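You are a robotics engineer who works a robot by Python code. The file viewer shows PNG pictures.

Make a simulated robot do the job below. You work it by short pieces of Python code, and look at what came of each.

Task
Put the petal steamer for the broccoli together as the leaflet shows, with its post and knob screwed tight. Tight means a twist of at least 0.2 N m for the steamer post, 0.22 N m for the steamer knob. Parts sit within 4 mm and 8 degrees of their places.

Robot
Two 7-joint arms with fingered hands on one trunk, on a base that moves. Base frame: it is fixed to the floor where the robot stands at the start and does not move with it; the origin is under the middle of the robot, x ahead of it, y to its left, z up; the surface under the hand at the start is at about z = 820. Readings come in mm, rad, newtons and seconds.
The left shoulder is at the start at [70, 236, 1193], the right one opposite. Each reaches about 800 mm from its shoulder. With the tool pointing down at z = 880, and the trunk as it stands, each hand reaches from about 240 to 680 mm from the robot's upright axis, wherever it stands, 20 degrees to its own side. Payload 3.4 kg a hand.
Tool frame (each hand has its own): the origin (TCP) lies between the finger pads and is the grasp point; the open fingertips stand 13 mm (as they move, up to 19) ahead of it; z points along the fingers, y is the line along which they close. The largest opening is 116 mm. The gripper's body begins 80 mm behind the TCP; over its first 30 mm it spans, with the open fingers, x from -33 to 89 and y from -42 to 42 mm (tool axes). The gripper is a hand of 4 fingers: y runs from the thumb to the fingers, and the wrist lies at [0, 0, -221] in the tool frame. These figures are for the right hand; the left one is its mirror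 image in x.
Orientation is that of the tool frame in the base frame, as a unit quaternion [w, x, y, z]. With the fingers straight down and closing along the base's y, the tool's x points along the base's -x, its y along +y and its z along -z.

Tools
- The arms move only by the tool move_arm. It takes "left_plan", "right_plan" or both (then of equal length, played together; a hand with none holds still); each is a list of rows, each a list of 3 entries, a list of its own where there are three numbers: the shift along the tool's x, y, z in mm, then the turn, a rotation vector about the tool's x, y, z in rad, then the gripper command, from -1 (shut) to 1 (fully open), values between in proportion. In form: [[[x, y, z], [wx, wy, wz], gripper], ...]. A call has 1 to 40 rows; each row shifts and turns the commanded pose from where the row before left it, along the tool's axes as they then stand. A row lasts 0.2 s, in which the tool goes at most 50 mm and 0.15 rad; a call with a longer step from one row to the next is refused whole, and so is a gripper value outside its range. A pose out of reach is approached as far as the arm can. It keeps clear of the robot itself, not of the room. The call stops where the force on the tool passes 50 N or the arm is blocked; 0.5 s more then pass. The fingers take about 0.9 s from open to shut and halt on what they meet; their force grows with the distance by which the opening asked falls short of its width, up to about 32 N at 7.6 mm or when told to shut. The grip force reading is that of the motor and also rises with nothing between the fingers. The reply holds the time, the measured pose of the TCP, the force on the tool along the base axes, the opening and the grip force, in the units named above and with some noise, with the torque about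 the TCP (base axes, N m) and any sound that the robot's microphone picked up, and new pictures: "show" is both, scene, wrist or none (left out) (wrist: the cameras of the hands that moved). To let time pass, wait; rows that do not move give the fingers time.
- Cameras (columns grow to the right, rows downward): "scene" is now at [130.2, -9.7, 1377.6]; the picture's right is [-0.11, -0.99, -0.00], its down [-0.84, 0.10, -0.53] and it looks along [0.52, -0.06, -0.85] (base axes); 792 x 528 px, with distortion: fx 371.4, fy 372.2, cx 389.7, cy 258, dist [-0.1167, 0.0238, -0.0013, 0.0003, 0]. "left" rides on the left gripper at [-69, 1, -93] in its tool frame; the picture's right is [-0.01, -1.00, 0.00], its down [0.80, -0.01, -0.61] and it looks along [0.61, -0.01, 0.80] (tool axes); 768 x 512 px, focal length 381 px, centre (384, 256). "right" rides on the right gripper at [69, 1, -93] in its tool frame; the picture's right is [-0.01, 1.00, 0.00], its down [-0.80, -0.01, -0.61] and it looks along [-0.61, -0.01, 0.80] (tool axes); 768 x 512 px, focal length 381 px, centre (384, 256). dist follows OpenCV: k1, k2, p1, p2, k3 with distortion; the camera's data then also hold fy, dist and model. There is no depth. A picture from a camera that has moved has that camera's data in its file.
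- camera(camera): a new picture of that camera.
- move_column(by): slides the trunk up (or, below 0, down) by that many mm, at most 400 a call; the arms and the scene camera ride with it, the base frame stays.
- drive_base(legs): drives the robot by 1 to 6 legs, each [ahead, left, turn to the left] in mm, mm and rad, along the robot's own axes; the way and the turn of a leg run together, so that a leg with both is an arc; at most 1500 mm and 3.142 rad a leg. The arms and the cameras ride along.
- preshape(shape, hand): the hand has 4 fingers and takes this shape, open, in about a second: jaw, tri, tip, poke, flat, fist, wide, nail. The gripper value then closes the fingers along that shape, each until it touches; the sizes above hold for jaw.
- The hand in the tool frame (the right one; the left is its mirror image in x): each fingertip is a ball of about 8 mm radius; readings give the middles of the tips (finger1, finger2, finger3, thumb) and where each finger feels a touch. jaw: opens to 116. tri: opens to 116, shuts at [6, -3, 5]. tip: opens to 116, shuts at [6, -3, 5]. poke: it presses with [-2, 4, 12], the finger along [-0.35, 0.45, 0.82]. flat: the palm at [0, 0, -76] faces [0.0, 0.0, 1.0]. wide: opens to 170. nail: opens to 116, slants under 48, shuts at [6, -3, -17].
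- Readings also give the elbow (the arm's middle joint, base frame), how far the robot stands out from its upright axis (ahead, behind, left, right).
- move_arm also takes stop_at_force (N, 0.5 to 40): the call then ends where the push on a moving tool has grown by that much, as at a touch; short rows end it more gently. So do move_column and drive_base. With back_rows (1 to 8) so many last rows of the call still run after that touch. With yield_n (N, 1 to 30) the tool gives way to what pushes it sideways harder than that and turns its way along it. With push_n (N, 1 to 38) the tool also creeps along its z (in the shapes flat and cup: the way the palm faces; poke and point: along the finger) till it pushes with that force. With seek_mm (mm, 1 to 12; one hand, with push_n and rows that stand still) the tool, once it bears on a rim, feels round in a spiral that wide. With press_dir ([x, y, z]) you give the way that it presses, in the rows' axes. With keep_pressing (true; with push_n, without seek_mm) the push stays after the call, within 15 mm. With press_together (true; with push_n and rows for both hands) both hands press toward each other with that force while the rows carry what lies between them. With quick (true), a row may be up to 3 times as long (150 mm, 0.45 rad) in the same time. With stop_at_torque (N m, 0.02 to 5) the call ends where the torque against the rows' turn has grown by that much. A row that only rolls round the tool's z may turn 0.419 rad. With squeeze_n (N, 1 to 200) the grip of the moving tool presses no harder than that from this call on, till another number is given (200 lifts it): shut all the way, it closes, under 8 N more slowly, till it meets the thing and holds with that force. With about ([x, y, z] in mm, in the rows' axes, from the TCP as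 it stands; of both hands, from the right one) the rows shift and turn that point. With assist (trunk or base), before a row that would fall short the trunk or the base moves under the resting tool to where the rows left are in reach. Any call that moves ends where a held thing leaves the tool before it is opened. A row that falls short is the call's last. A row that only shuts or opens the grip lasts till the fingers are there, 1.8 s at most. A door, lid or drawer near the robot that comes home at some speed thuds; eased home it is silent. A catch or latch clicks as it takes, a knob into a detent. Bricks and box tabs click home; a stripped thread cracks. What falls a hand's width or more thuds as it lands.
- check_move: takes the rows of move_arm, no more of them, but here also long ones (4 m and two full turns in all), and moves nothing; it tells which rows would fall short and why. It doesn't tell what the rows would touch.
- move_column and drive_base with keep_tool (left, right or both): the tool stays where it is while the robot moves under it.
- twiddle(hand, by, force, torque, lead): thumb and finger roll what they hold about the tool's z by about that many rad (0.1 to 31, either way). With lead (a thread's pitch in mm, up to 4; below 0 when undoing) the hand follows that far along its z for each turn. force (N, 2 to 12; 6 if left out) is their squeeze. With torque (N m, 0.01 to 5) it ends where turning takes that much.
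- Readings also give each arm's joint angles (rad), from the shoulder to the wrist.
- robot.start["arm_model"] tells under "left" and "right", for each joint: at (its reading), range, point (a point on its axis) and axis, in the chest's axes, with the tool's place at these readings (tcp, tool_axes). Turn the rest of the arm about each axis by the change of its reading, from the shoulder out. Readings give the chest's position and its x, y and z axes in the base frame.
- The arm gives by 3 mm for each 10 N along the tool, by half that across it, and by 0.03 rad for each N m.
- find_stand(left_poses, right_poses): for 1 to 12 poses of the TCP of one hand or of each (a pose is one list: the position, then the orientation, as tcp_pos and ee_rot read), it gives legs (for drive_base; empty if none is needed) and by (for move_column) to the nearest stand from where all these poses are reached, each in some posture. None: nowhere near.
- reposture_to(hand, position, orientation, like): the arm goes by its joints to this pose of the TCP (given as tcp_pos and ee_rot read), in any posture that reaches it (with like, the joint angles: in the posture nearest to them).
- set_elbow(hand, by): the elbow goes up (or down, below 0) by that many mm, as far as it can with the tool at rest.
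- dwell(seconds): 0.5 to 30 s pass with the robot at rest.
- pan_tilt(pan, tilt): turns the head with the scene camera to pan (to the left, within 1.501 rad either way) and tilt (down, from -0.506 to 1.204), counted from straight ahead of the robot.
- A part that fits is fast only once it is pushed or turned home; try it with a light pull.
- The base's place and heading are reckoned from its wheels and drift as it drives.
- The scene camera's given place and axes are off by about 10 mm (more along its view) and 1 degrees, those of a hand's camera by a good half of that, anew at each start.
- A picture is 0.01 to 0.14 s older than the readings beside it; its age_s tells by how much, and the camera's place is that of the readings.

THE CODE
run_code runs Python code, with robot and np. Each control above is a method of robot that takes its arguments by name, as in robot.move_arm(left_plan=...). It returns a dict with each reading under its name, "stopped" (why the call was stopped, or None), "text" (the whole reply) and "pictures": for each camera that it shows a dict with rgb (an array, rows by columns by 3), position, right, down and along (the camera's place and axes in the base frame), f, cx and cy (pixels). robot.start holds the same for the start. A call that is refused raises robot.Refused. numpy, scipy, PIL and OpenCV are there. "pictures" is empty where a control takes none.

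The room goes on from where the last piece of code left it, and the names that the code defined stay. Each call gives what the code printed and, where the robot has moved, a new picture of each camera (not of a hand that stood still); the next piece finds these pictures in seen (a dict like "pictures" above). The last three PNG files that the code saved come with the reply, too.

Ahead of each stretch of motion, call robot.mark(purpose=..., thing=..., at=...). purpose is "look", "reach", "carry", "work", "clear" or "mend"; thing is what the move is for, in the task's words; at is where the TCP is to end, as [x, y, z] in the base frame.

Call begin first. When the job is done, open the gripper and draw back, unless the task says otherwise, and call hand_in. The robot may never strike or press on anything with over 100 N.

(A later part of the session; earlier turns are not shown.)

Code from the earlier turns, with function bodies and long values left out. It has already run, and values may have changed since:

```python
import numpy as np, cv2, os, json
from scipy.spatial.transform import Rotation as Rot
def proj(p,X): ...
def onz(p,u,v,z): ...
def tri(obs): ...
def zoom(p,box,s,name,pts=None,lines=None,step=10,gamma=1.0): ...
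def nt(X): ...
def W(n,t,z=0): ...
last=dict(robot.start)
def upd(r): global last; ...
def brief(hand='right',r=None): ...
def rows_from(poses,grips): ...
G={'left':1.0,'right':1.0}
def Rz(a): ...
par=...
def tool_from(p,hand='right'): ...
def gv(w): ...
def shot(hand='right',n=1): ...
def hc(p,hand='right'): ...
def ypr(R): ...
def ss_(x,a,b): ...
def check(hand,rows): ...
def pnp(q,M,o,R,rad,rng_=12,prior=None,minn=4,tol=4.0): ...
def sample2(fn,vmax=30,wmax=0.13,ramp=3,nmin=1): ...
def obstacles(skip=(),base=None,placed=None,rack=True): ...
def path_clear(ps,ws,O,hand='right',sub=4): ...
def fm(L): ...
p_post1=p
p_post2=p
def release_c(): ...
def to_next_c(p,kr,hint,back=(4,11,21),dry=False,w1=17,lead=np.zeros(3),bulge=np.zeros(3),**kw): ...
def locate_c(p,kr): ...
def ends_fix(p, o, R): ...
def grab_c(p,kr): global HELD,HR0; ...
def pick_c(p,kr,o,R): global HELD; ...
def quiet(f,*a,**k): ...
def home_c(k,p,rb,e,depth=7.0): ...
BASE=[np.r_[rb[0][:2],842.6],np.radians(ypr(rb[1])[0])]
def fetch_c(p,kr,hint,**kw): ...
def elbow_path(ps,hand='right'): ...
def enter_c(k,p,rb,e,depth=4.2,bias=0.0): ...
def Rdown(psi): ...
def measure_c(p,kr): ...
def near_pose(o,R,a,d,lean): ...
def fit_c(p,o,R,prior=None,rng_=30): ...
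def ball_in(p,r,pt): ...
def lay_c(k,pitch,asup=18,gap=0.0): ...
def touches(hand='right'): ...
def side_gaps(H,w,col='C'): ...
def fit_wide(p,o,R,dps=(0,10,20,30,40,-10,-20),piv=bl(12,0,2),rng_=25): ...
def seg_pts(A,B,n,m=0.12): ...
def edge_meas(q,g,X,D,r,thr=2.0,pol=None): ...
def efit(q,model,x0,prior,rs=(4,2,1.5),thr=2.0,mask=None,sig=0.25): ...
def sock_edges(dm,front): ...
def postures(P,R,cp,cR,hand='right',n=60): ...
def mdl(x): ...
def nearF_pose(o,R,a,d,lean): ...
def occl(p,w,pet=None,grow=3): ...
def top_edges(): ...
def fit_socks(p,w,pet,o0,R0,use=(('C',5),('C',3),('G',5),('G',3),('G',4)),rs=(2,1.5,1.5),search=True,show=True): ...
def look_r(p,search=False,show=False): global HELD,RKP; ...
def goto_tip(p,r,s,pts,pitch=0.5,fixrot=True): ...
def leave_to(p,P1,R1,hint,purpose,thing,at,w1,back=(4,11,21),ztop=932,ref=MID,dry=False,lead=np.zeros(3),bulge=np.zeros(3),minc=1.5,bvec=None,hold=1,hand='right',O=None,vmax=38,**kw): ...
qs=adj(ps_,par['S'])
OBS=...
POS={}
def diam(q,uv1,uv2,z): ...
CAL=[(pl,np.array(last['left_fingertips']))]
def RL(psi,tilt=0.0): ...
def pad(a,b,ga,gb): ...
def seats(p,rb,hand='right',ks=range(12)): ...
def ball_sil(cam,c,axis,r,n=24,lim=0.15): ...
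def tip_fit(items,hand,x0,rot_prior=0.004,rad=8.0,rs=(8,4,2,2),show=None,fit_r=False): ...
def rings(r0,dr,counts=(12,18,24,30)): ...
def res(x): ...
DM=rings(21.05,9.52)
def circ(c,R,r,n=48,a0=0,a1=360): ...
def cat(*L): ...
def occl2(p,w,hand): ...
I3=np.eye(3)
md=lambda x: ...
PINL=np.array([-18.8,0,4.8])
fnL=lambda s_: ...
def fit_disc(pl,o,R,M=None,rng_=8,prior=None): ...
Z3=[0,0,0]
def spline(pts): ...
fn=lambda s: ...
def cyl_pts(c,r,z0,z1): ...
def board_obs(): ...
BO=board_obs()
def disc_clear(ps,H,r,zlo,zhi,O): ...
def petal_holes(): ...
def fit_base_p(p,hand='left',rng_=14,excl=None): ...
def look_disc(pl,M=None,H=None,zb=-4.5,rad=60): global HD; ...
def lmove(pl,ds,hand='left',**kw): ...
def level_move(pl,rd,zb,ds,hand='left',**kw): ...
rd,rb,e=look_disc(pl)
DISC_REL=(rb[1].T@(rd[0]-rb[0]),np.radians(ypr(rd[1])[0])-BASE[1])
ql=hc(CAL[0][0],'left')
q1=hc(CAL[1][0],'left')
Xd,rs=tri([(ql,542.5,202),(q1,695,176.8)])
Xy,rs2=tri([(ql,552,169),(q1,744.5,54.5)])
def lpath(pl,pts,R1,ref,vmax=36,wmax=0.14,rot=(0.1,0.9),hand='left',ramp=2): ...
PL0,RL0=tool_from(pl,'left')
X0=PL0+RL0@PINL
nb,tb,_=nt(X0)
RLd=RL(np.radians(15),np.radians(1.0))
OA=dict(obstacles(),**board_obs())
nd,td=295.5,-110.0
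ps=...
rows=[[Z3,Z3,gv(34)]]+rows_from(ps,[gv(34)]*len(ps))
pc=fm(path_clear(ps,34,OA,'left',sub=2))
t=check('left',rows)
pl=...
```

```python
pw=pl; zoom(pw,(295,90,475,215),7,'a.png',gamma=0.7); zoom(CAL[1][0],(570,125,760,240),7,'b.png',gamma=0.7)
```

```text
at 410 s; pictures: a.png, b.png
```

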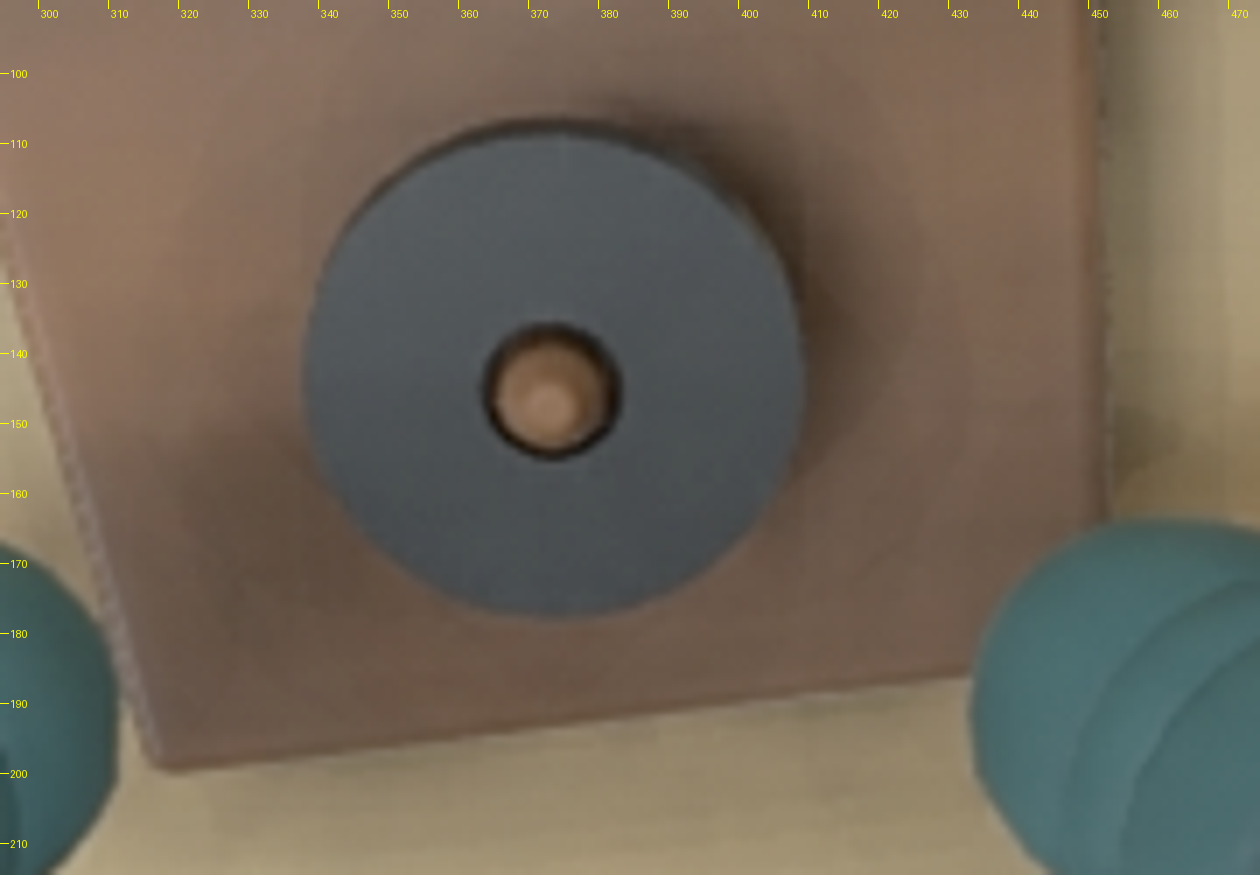

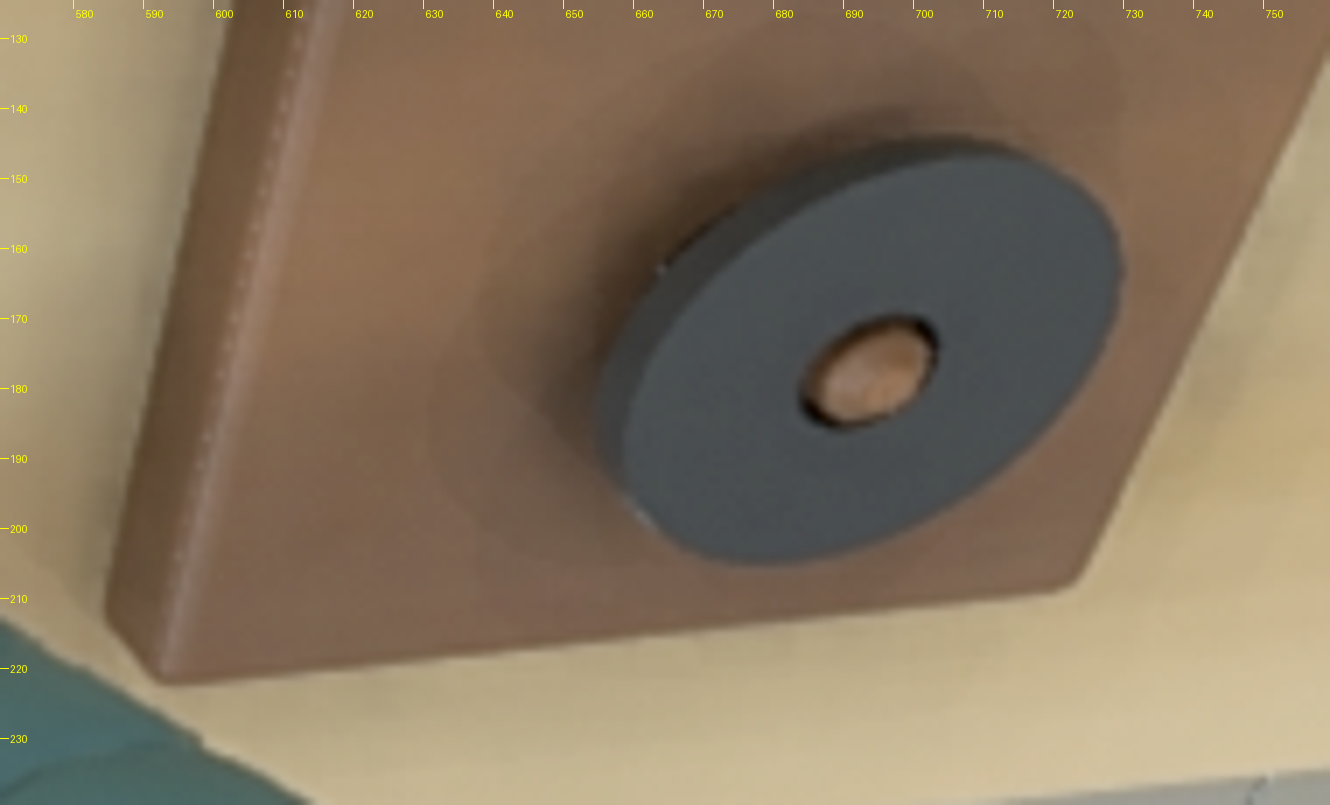

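```python
qw=hc(pw,'left'); Xd,rs=tri([(qw,373.3,145.3),(q1,693.6,177.6)]); Xc,rs2=tri([(qw,317,199),(q1,592.7,221.5)]); print(nt(Xd),rs,'corner',nt(Xc),rs2)
def ring_fit(q,c,R,ro,ri,prior,mask=None,rs=(3,1.5,1.5),arcs=None,thr=2.0):
    def md(x):
        Rr=Rot.from_rotvec([x[3],x[4],0]).as_matrix()@R; L=[circ(c+x[:3],Rr,ro+x[5],60)]
        if ri: L.append(circ(c+x[:3],Rr,ri+x[6],24))
        return cat(*L)
    x,n_,rms,uv=efit(q,md,np.zeros(7),np.array(prior,float),rs=rs,mask=mask,thr=thr); return c+x[:3],Rot.from_rotvec([x[3],x[4],0]).as_matrix()@R,ro+x[5],(ri or 0)+x[6],n_,rms,md(x)[0]
w_=ring_fit(qw,Xd,I3,12.3,3.5,[1,1,1e-3,1e-4,1e-4,1,.5],rs=(2,1.5,1.5)); print(w_[0],w_[2:6])
w1_=ring_fit(q1,Xd,I3,w_[2],w_[3],[2,2,2,1e-4,1e-4,1e-3,1e-3],rs=(3,1.5,1.5)); print(w1_[0],w1_[2:6])
zoom(pw,(320,90,430,195),8,'a.png',gamma=0.7,pts=proj(qw,w_[6])); zoom(CAL[1][0],(640,130,750,220),8,'b.png',gamma=0.7,pts=proj(q1,np.r_[w1_[6],w1_[6][:60:2]-[0,0,3]]))
```

```text
[ 294.58 -111.58  843.16] [0.55, 0.55] corner [270.85 -84.45 831.25] [0.45, 0.45]
[315.31  11.98 843.16] (np.float64(11.975000763826598), np.float64(3.4053373795824116), 84, 0.32724532156952896)
[314.13  11.37 842.83] (np.float64(11.975028310081907), np.float64(3.405230222585226), 84, 0.351658194337669)
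at 410 s; pictures: a.png, b.png
```

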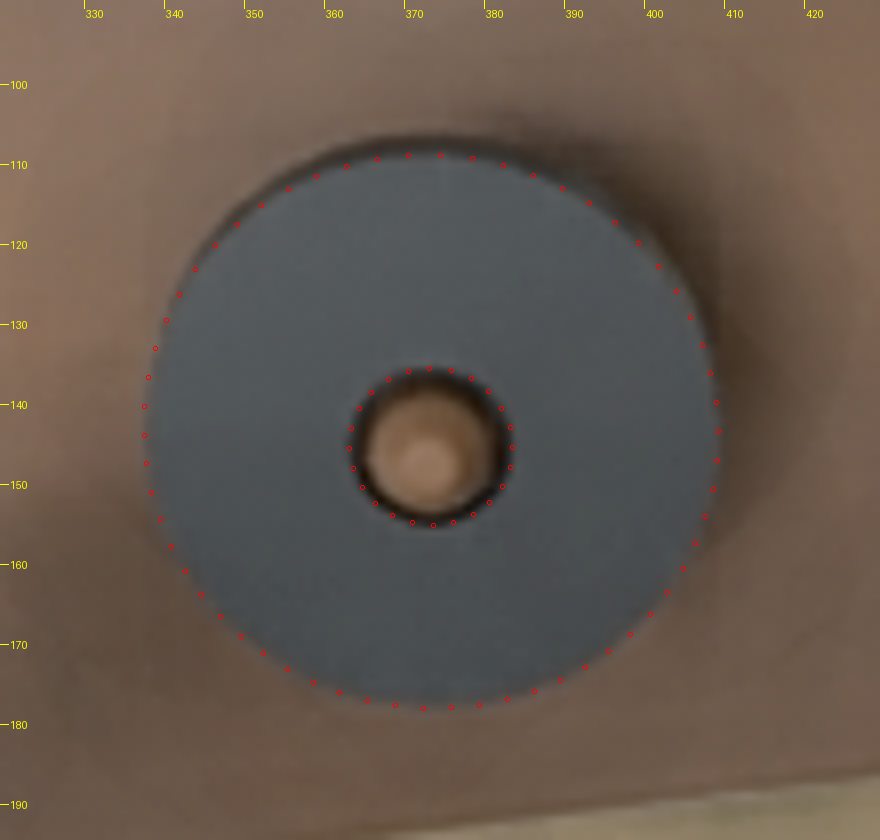

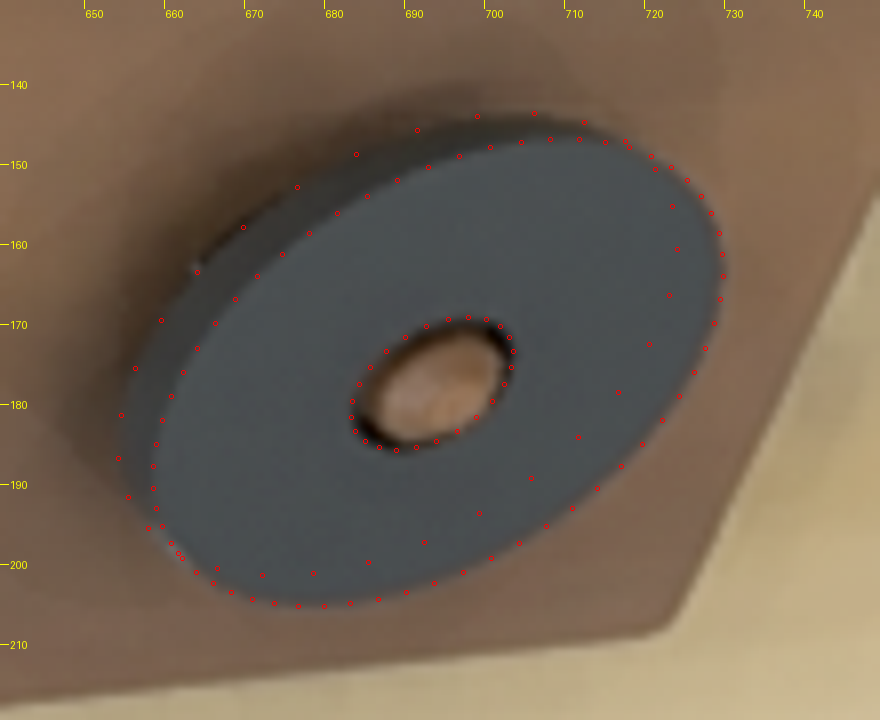

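```python
par['L'][2]+=2.2; qw=hc(pw,'left'); RW=12.0
def fit_w(pl,c,R=I3,ro=RW,ri=3.4,tilt=1e-4,rs=(5,2.5,1.5),w=None,pr=3):
    mk=occl2(pl,(G['left']+1)*58 if w is None else w,'left'); return ring_fit(hc(pl,'left'),c,R,ro,ri,[pr,pr,pr,tilt,tilt,1e-3,0.1],mask=mk,rs=rs)
w_=fit_w(pw,w_[0]+2.2*np.array(qw['along'])); print(w_[0],w_[2:6])
PL0,RL0=tool_from(pw,'left'); Pl=w_[0]+[0,0,-1.5]-RLd@PINL; d=Pl-PL0; G['left']=gv(31)
robot.mark(purpose="reach",thing="dark washer",at=Pl.round(1).tolist())
pl=lmove(pw,[d*[0.5,0.5,0.2],d*[0.5,0.5,0.35],d*[0,0,0.3],d*[0,0,0.15]])
w_=fit_w(pl,w_[0],rs=(9,4,2,1.5)); PL0,RL0=tool_from(pl,'left'); print(w_[0],w_[2:6],'washer top in tool',RL0.T@(w_[0]-PL0),last['left_fingertips'])
zoom(pl,(270,130,480,260),6,'a.png',gamma=0.7,pts=proj(hc(pl,'left'),w_[6]))
```

```text
[314.37  11.72 841.97] (np.float64(12.000003141517356), np.float64(3.2122834987347635), 84, 0.6569560786925799)
t 411.7 stop None P [298.3, 8.7, 847.0] F [0.4, -0.1, 0.8] T [-0.03, 0.03, -0.01] open 29.0 gf 0.1
   q [0.944, 0.78, -2.056, 2.232, -2.536, 1.237, 0.049] chest [168.4, -189.7, 1326.3] []
[314.71  12.38 840.85] (np.float64(12.00000164010254), np.float64(3.2138384118567496), 84, 0.6885161289117401) washer top in tool [-17.01  -0.06   4.99] [[-19.1, 23.1, 4.6], [19.7, 23.7, 4.5], [18.5, -22.5, 5.3], [-18.8, -22.0, 6.0]]
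at 412 s; pictures: scene, left, a.png
```

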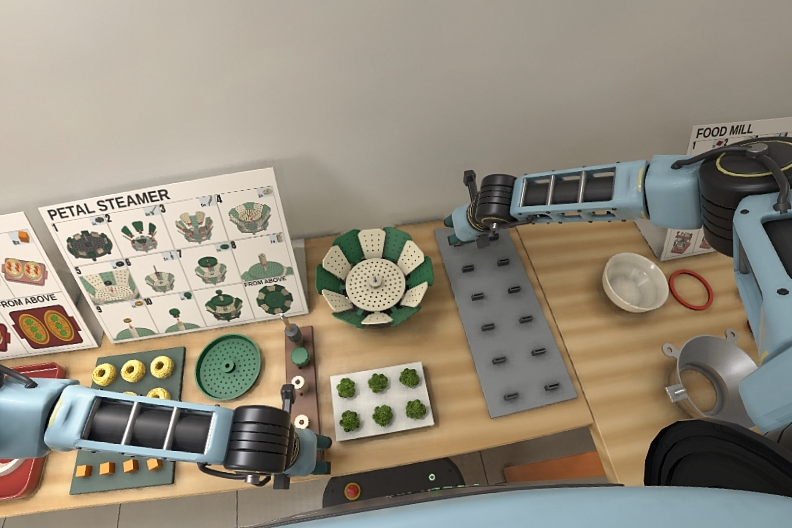

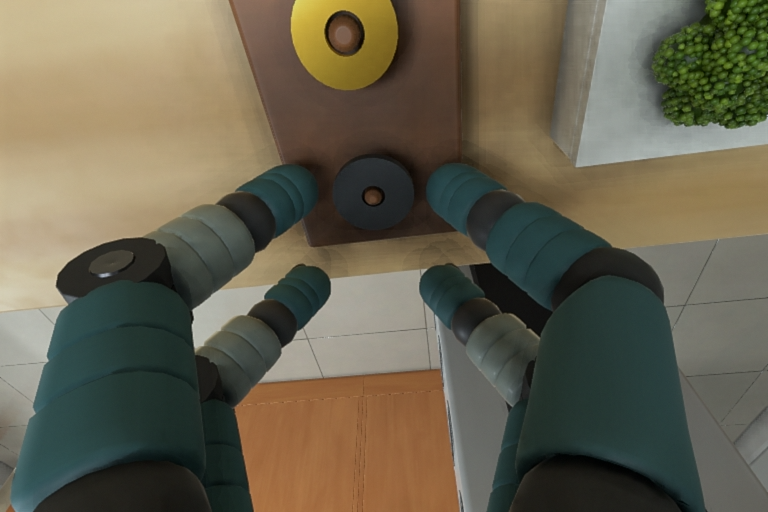

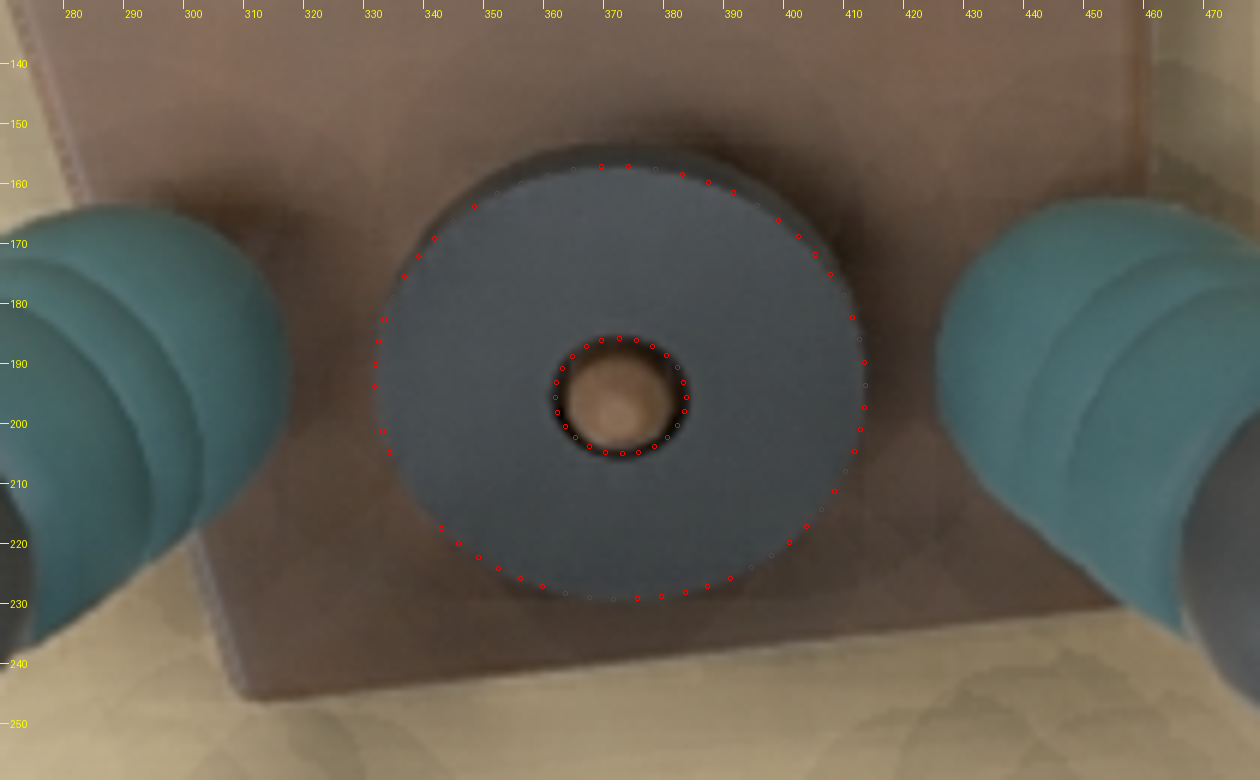

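```python
x_=RL0.T@(w_[0]-PL0); d=RL0@(x_+[0,0,1.5]-PINL)*0.85; pl=lmove(pl,[d]); w_=fit_w(pl,w_[0],rs=(7,3,1.5)); PL0,RL0=tool_from(pl,'left'); x_=RL0.T@(w_[0]-PL0); print('washer top in tool',x_,w_[4:6])
if abs(x_[0]+18.8)<1.5 and abs(x_[2]+1.5-4.8)<1.0:
    G['left']=gv(16); upd(robot.move_arm(left_plan=[[Z3,Z3,G['left']]]*2,squeeze_n=3)); brief('left'); pl=shot('left',n=2)
    w_=fit_w(pl,w_[0],rs=(5,3,1.5),w=24,tilt=0.05); PL0,RL0=tool_from(pl,'left'); print('washer top in tool',RL0.T@(w_[0]-PL0),np.degrees(w_[1][:2,2]),w_[4:6],last['left_fingertips'])
```

```text
t 412.1 stop None P [296.5, 8.6, 845.3] F [-0.1, 0.7, -0.7] T [-0.02, 0.03, 0.0] open 29.0 gf 0.2
   q [0.941, 0.778, -2.058, 2.229, -2.541, 1.236, 0.051] chest [168.2, -189.7, 1326.3] []
washer top in tool [-17.34  -0.04   3.66] (84, 0.44821094701330055)
t 413.2 stop None P [296.4, 8.5, 845.1] F [0.3, -1.2, 0.6] T [0.02, -0.03, 0.01] open 16.6 gf 3.2
   q [0.941, 0.778, -2.058, 2.229, -2.541, 1.236, 0.051] chest [168.3, -189.8, 1326.3] ['left_touch: [[-18.0, 11.3, 4.9], -, -, [-19.8, -10.0, 5.1]]']
washer top in tool [-17.67   1.12   2.2 ] [ 0.31 -0.19] (69, 0.18445116072364115) [[-18.3, 17.2, 5.3], [19.2, 13.7, 2.0], [18.7, -12.2, 2.7], [-18.5, -16.1, 5.4]]
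at 413 s; pictures: scene, left
```

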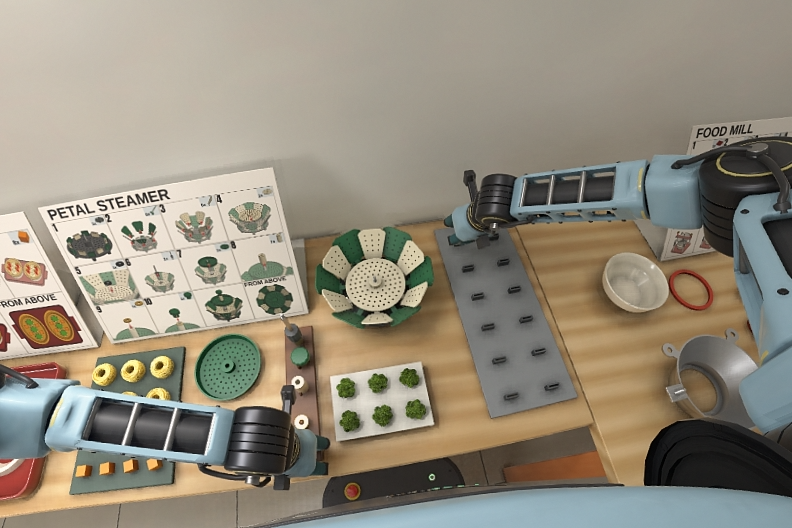

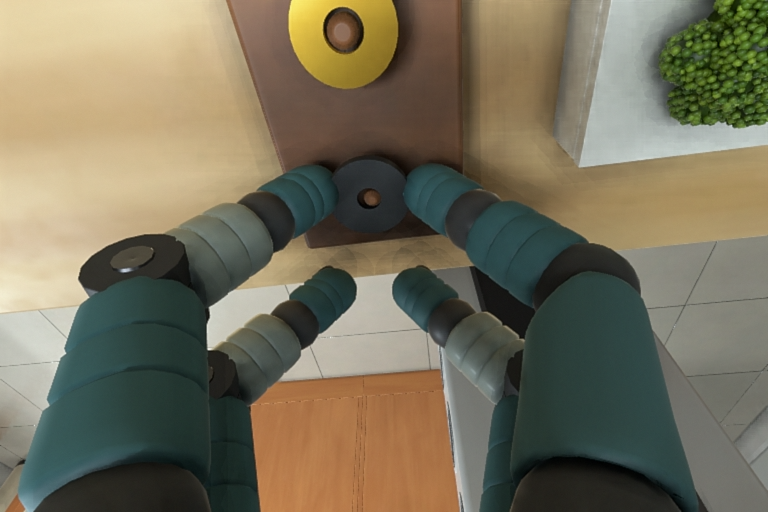

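```python
HW=(RL0.T@(w_[0]-PL0),RL0.T@w_[1]); robot.mark(purpose="carry",thing="dark washer",at=(BASE[0]+[0,0,36.2]-RLd@PINL).round(1).tolist())
pl=lmove(pl,[[0,0,3],[0,0,5],[0,0,8]])
def look_w(pl,ro=RW,ri=3.3,w=24):
    global HW
    P,Rt=tool_from(pl,'left'); w_=fit_w(pl,P+Rt@HW[0],Rt@HW[1],ro=ro,ri=ri,rs=(5,2.5,1.5),w=w,tilt=0.05,pr=1.0); HW=(Rt.T@(w_[0]-P),Rt.T@w_[1]); print('washer top in tool',HW[0],'tilt',np.degrees(w_[1][:2,2]),w_[4:6]); return w_
w_=look_w(pl); zoom(pl,(290,130,450,260),7,'a.png',gamma=0.7,pts=proj(hc(pl,'left'),w_[6]))
```

```text
t 414.4 stop None P [295.2, 8.0, 860.8] F [-0.9, -0.1, -0.4] T [0.02, 0.0, 0.0] open 16.7 gf 3.1
   q [0.962, 0.799, -2.047, 2.285, -2.524, 1.269, 0.054] chest [168.2, -189.7, 1326.3] ['left_touch: [[-18.2, 11.6, 5.0], -, -, [-18.2, -10.4, 4.8]]']
washer top in tool [-17.55   1.33   2.74] tilt [-1.15  0.13] (68, 0.2217883702552475)
at 414 s; pictures: scene, left, a.png
```

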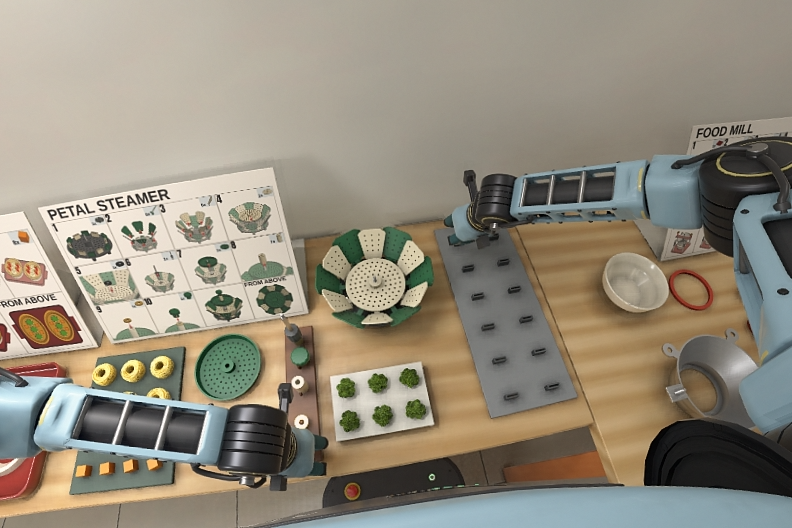

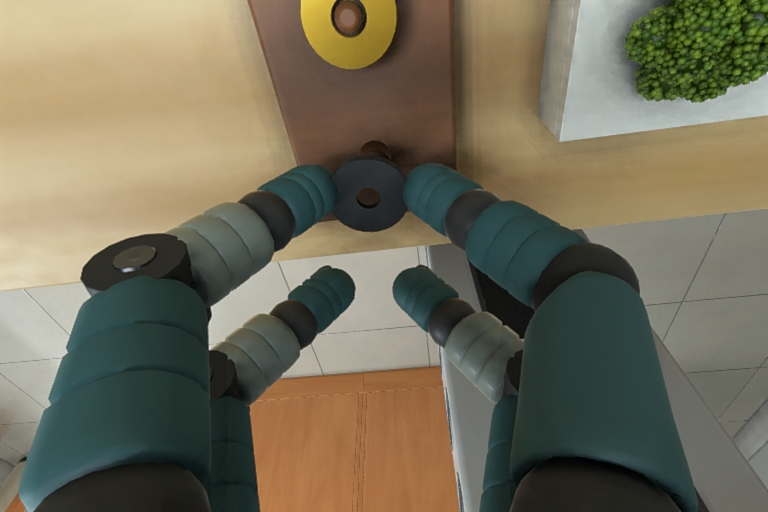

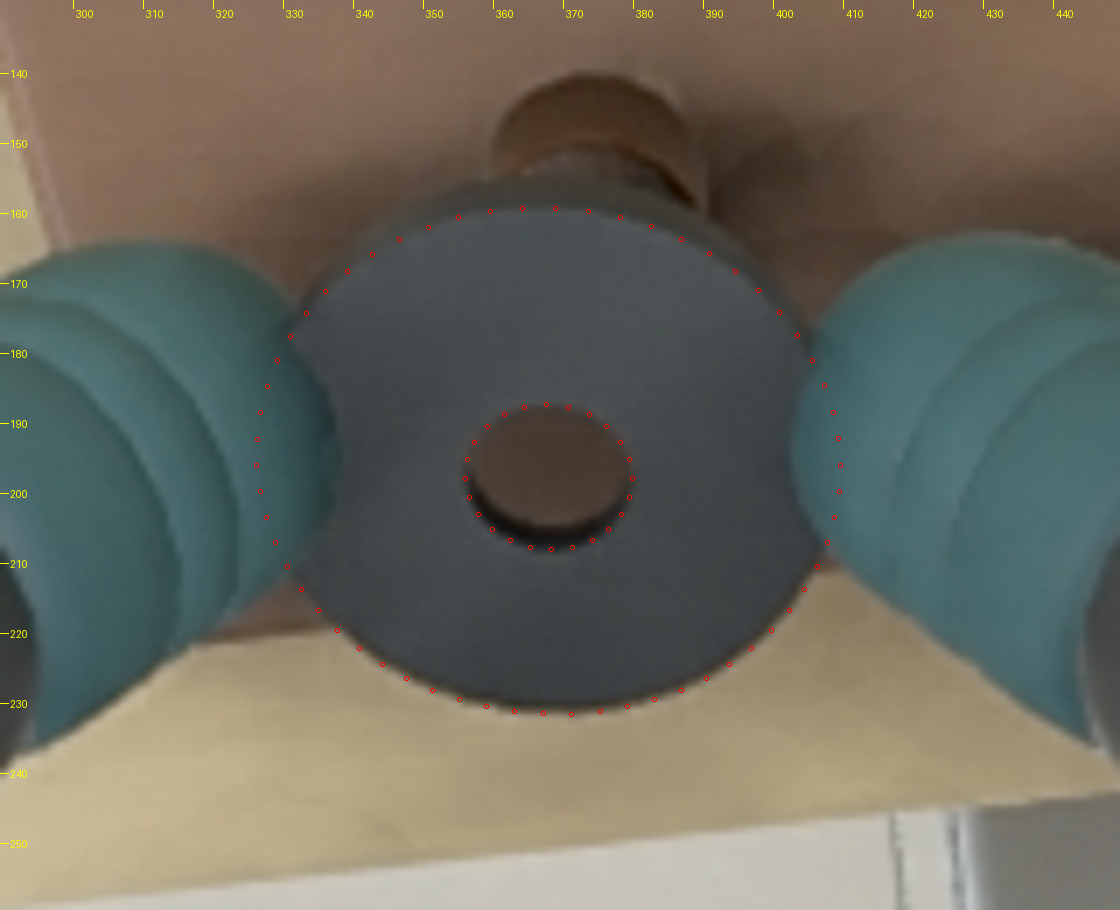

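```python
BASE[0]=np.array([632.8,-32.3,842.4]); nb,tb,_=nt(BASE[0]); P,Rt=tool_from(pl,'left'); X0=P+Rt@HW[0]; n0,t0,_=nt(X0)
ps=lpath(pl,[W(n0+6,t0-3,874),W(335,-128,902),W(400,-175,928),W(nb-70,tb+35,936),W(nb-10,tb+4,924),W(nb,tb,908),W(nb,tb,902.5)],RLd,HW[0],vmax=32)
rows=rows_from(ps,[G['left']]*len(ps)); pc=fm(path_clear(ps[1:],24,OA,'left',sub=2)); t=check('left',rows); print(len(rows),pc,t)
def disc_base(pl,rng_=14):
    o=BASE[0]+Rz(BASE[1])@DISC_REL[0]; r_=pnp(hc(pl,'left'),DM,o,Rz(BASE[1]+DISC_REL[1]),1.6,rng_=rng_,tol=3.0,prior=np.array([5,5,5,.01,.01,.1])); return r_
if 'fall short' not in t and pc[0][0]>3:
    upd(robot.move_arm(left_plan=rows)); brief('left'); shot('left'); pl=shot('left',n=2)
    w_=look_w(pl); rd=disc_base(pl); rb=fit_base_p(pl); print('disc',rd[0],ypr(rd[1]),rd[2:],'base',rb[0],rb[2:],'washer bottom - disc',w_[0]-3*w_[1][:,2]-rd[0])
    q=hc(pl,'left'); zoom(pl,(290,100,450,260),6,'a.png',gamma=0.7,pts=proj(q,np.r_[w_[6],circ(rd[0]+[0,0,26.9],I3,2,12)[0],circ(rd[0]+[0,0,10.8],I3,12.2,36)[0]]))
```

```text
14 [(10.1, 'dark', 'f1.tip', 0.0), (10.2, 'stud', 'f1.tip', 13.0), (11.9, 'P7', 'f3.nail', 9.5), (12.1, 'P6', 'f2.nail', 9.5), (22.5, 'broc', 'th.mid', 0.0)] every row is in reach
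left fingertips at the last pose, as now bent (base frame): [[630.0, -16.0, 902.0], [594.0, -29.0, 905.0], [602.0, -55.0, 904.0], [639.0, -48.0, 902.0]]
t 418.6 stop None P [617.4, -36.6, 907.9] F [-0.1, -0.5, 0.4] T [-0.02, -0.01, -0.02] open 17.2 gf 3.1
   q [1.169, 0.038, -1.649, 1.087, -1.883, 1.319, -0.595] chest [170.6, -192.2, 1326.4] ['left_touch: [[-18.1, 12.4, 5.1], -, -, [-19.1, -10.2, 4.6]]']
washer top in tool [-18.71   1.05   2.06] tilt [4.27 0.8 ] (64, 0.572342556464793)
disc [631.75 -32.92 865.61] [-2.23  0.05 -0.02] (54, np.float64(0.03997706196952204)) base [630.97 -32.91 842.1 ] (43, np.float64(0.2145226098067153)) washer bottom - disc [ 2.69  0.83 34.61]
at 419 s; pictures: scene, left, a.png
```

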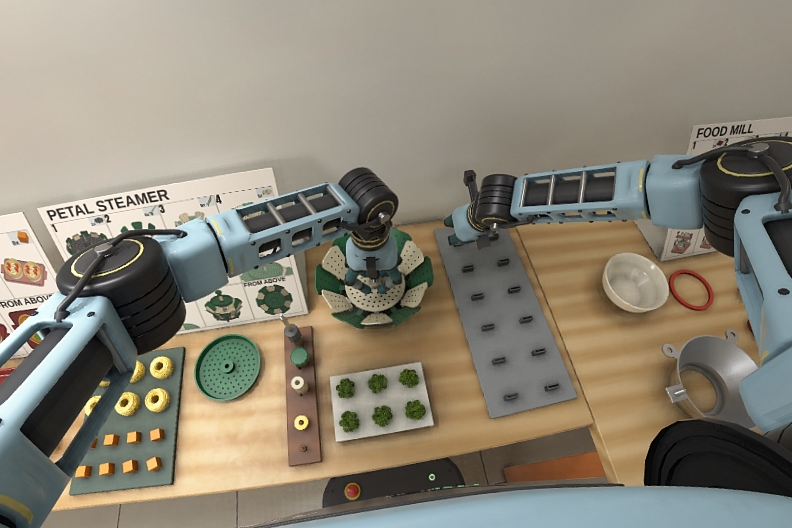

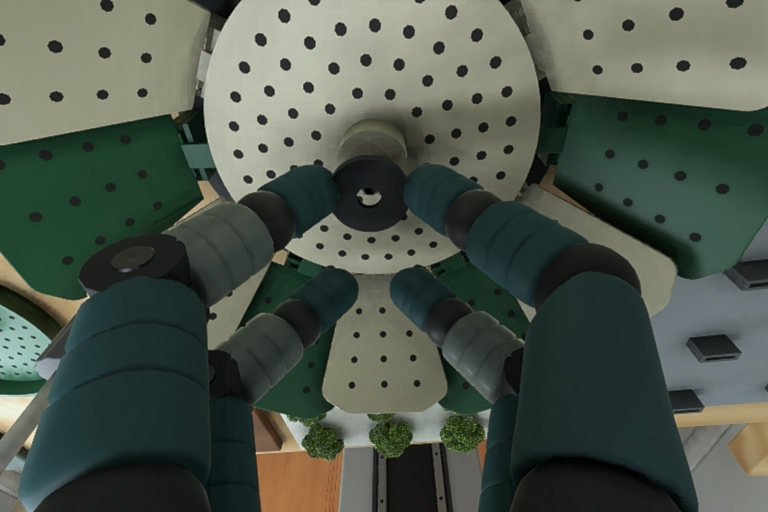

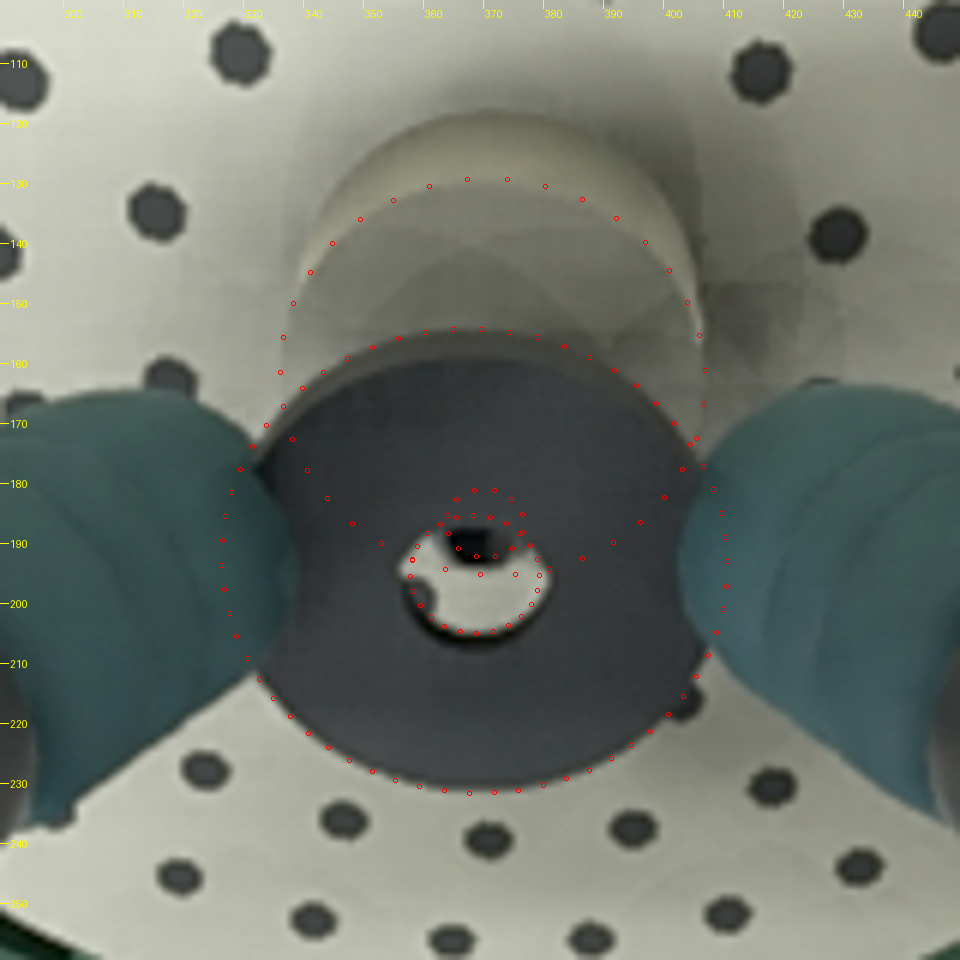

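```python
HW=(np.array([-17.55,1.33,2.74]),RLd.T@I3); STUD_OFF=np.array([-0.4,0.2,0])
def wash_err(pl,th=3.0):
    P,Rt=tool_from(pl,'left'); rd=disc_base(pl); e=P+Rt@HW[0]-[0,0,th]-rd[0]-STUD_OFF; print('bottom - disc top',e,rd[2]); return rd,e
BASE[0]=np.r_[rd[0][:2],rd[0][2]-23.7]; DISC_REL=(np.array([0,0,23.7]),np.radians(ypr(rd[1])[0])-BASE[1]); rd,e=wash_err(pl)
for i in range(3):
    d=np.r_[-e[:2]*(1 if i==0 else 0.75),min(0,29.8-e[2])]; pl=lmove(pl,[d*.6,d*.4] if i==0 else [d]); rd,e=wash_err(pl)
    if np.linalg.norm(e[:2])<0.9: break
if np.linalg.norm(e[:2])<0.9:
    dz=(22.5-e[2])/3; pl=lmove(pl,[np.r_[-e[:2]*0.5,dz]]+[[0,0,dz]]*2,stop_at_force=2); rd,e=wash_err(pl)
P,Rt=tool_from(pl,'left'); zoom(pl,(290,100,450,260),6,'a.png',gamma=0.7,pts=proj(hc(pl,'left'),np.r_[circ(P+Rt@HW[0],I3,12)[0],circ(rd[0]+STUD_OFF+[0,0,26.9],I3,2,12)[0]]))
```

```text
bottom - disc top [ 2.11  0.63 33.94] 54
t 419.3 stop None P [614.2, -38.5, 904.0] F [0.3, -0.9, 0.2] T [-0.02, 0.0, 0.01] open 17.2 gf 2.8
   q [1.162, 0.044, -1.655, 1.096, -1.887, 1.314, -0.586] chest [170.5, -192.2, 1326.4] ['left_touch: [[-17.6, 11.7, 4.7], -, -, [-19.1, -9.8, 5.3]]']
bottom - disc top [-1.04  0.31 31.07] 53
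t 419.9 stop None P [614.7, -38.7, 902.7] F [-0.7, 0.5, 0.3] T [-0.01, 0.01, -0.01] open 17.2 gf 2.9
   q [1.161, 0.038, -1.655, 1.087, -1.887, 1.312, -0.59] chest [170.6, -192.3, 1326.4] ['left_touch: [[-18.3, 11.6, 4.7], -, -, [-19.5, -9.7, 5.2]]']
bottom - disc top [-0.58 -0.34 29.77] 53
t 421.0 stop None P [614.4, -39.0, 895.7] F [-1.0, -1.4, -0.1] T [0.0, 0.01, 0.02] open 17.2 gf 3.2
   q [1.148, 0.026, -1.66, 1.059, -1.89, 1.299, -0.602] chest [170.6, -192.3, 1326.4] ['left_touch: [[-18.2, 12.1, 5.0], -, -, [-19.4, -9.9, 4.6]]']
bottom - disc top [-0.07 -0.52 22.44] 52
at 421 s; pictures: scene, left, a.png
```

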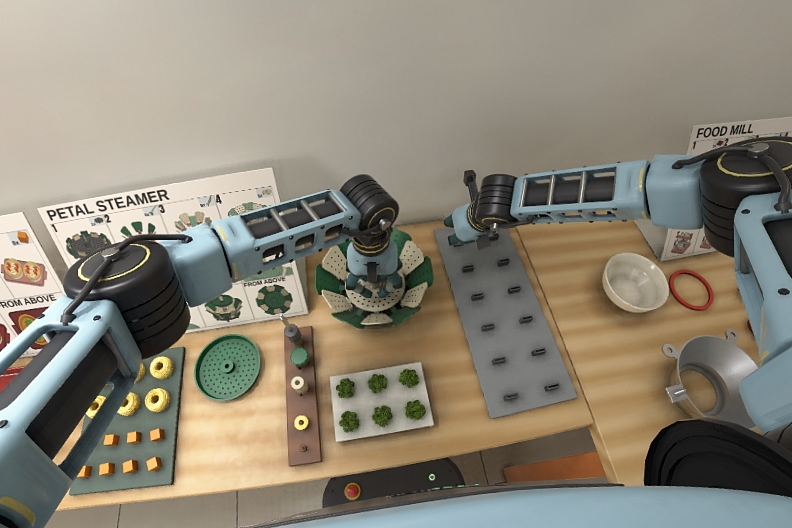

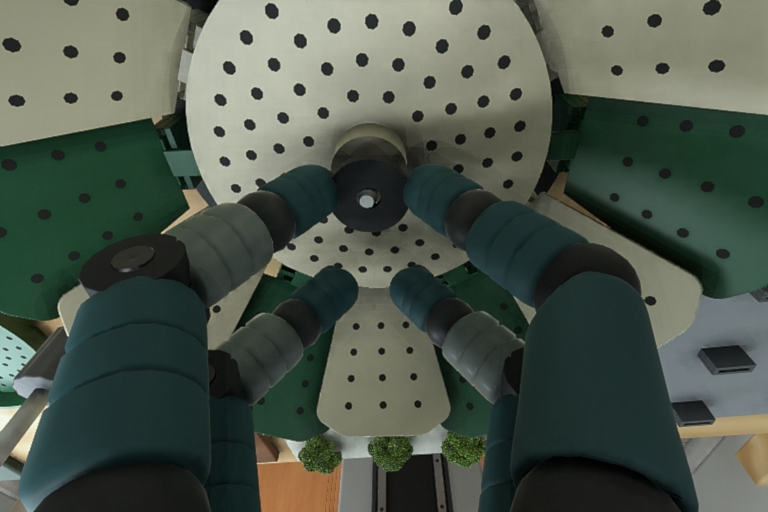

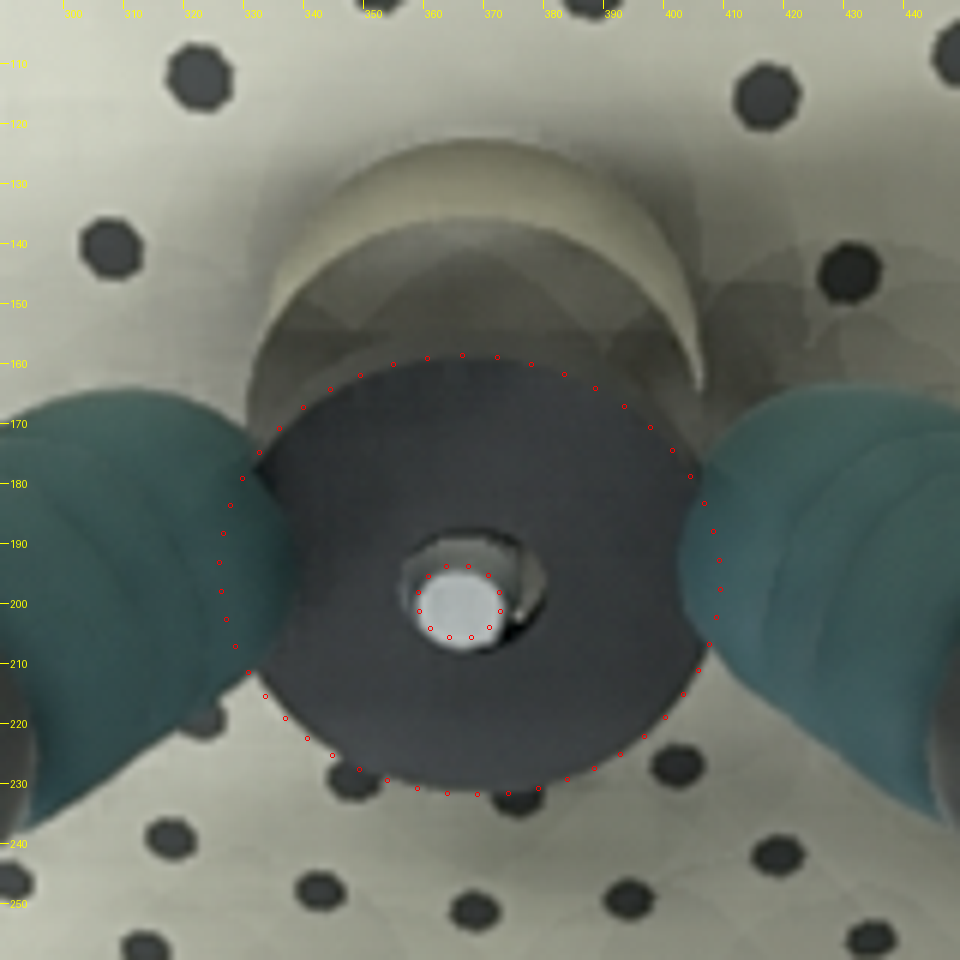

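```python
Lb=onz(qs,302,300,822); tL=nt(Lb)[1]
zt_=min(np.arange(900,1100,1.0),key=lambda z:abs(nt(onz(qs,262.5,138.5,z))[1]-tL)); print('leaflet',nt(Lb),nt(onz(qs,262.5,138.5,zt_)))
zoom(p_post2,(0,0,768,512),1.5,'a.png',step=50); zoom(p_post1,(540,0,768,150),5,'b.png',gamma=0.7); zoom(CAL[0][0],(560,0,700,60),8,'c.png',gamma=0.7)
```

```text
leaflet [ 547.32 -134.19  822.  ] [ 695.49 -134.06 1083.  ]
at 421 s; pictures: a.png, b.png, c.png
```

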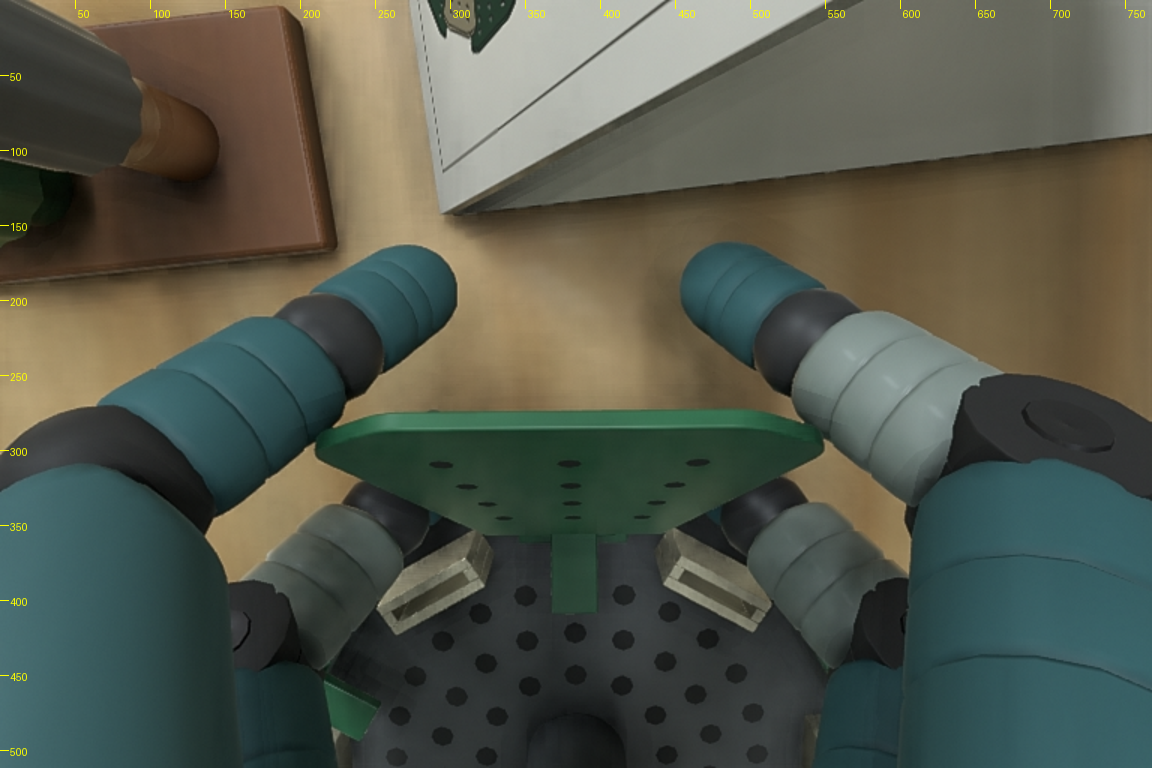

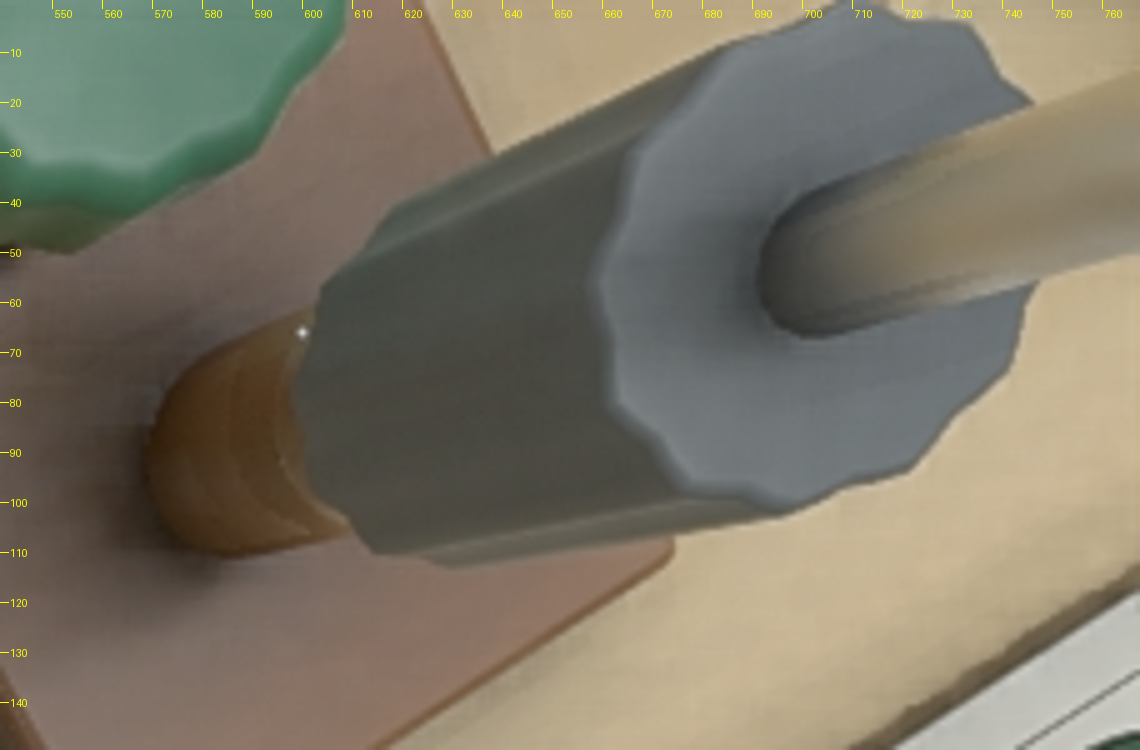

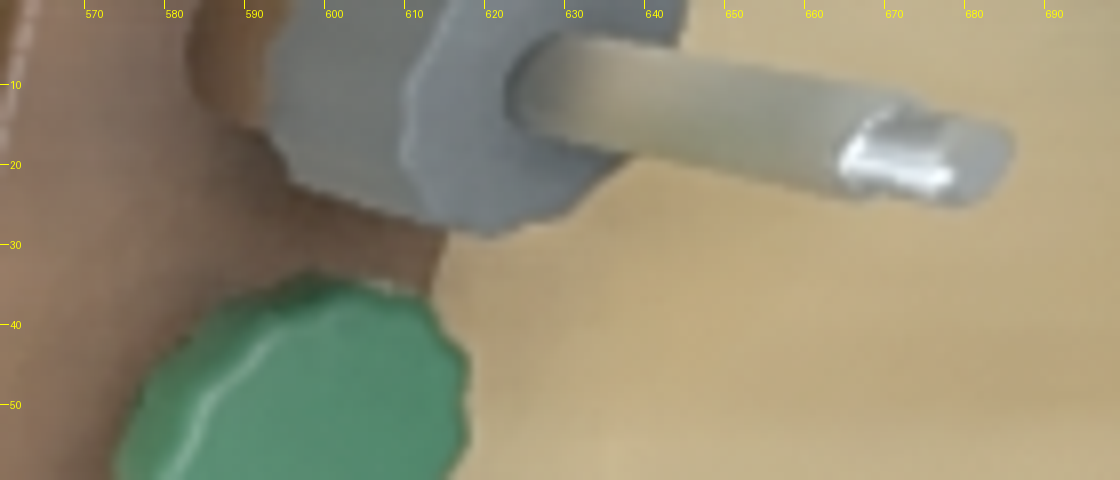

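```python
qp=hc(p_post1); ql=hc(CAL[0][0],'left')
Xk,rs=tri([(qp,703.5,52),(ql,628.5,10.5)]); print('knurl top',Xk,nt(Xk),rs)
V=[onz(qp,u,v,Xk[2]) for u,v in [(657,56),(660.5,81),(676,98),(697,102),(721,94),(741.5,73.5),(733,4.5),(665,29),(684,9)]]; print([round(np.linalg.norm(v[:2]-Xk[:2]),1) for v in V],[round(np.degrees(np.arctan2(*(v[:2]-Xk[:2])[::-1]))) for v in V])
for v,uv in zip(V[:3],[(598.5,75),(601.5,96),(614,110)]):
    z=min(np.arange(830,900,0.25),key=lambda z:np.linalg.norm(proj(qp,np.r_[v[:2],z])[0]-uv)); print('bottom z',z,proj(qp,np.r_[v[:2],z]))
for nm,uv in (('tip',(682,19.5)),('shoulder',(669.5,17.5))):
    z=min(np.arange(900,980,0.25),key=lambda z:np.linalg.norm(proj(ql,np.r_[Xk[:2],z])[0]-uv)); print(nm,z,proj(ql,np.r_[Xk[:2],z]))
print('rod d',diam(qp,(702,37),(704,67),Xk[2]))
```

```text
knurl top [493.57  86.65 891.03] [ 488.35 -112.4   891.03] [0.66, 0.66]
[np.float64(12.9), np.float64(12.7), np.float64(12.5), np.float64(12.2), np.float64(12.2), np.float64(12.5), np.float64(13.2), np.float64(13.4), np.float64(13.4)] [-101, -71, -39, -10, 22, 55, 144, -130, -158]
bottom z 862.5 [[599.33  77.13]]
bottom z 861.75 [[601.6   97.04]]
bottom z 861.5 [[613.94 110.44]]
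tip 956.75 [[681.46  22.34]]
shoulder 943.75 [[669.1   19.84]]
rod d 7.744901541115611
at 421 s; pictures: none, as the robot has not moved
```

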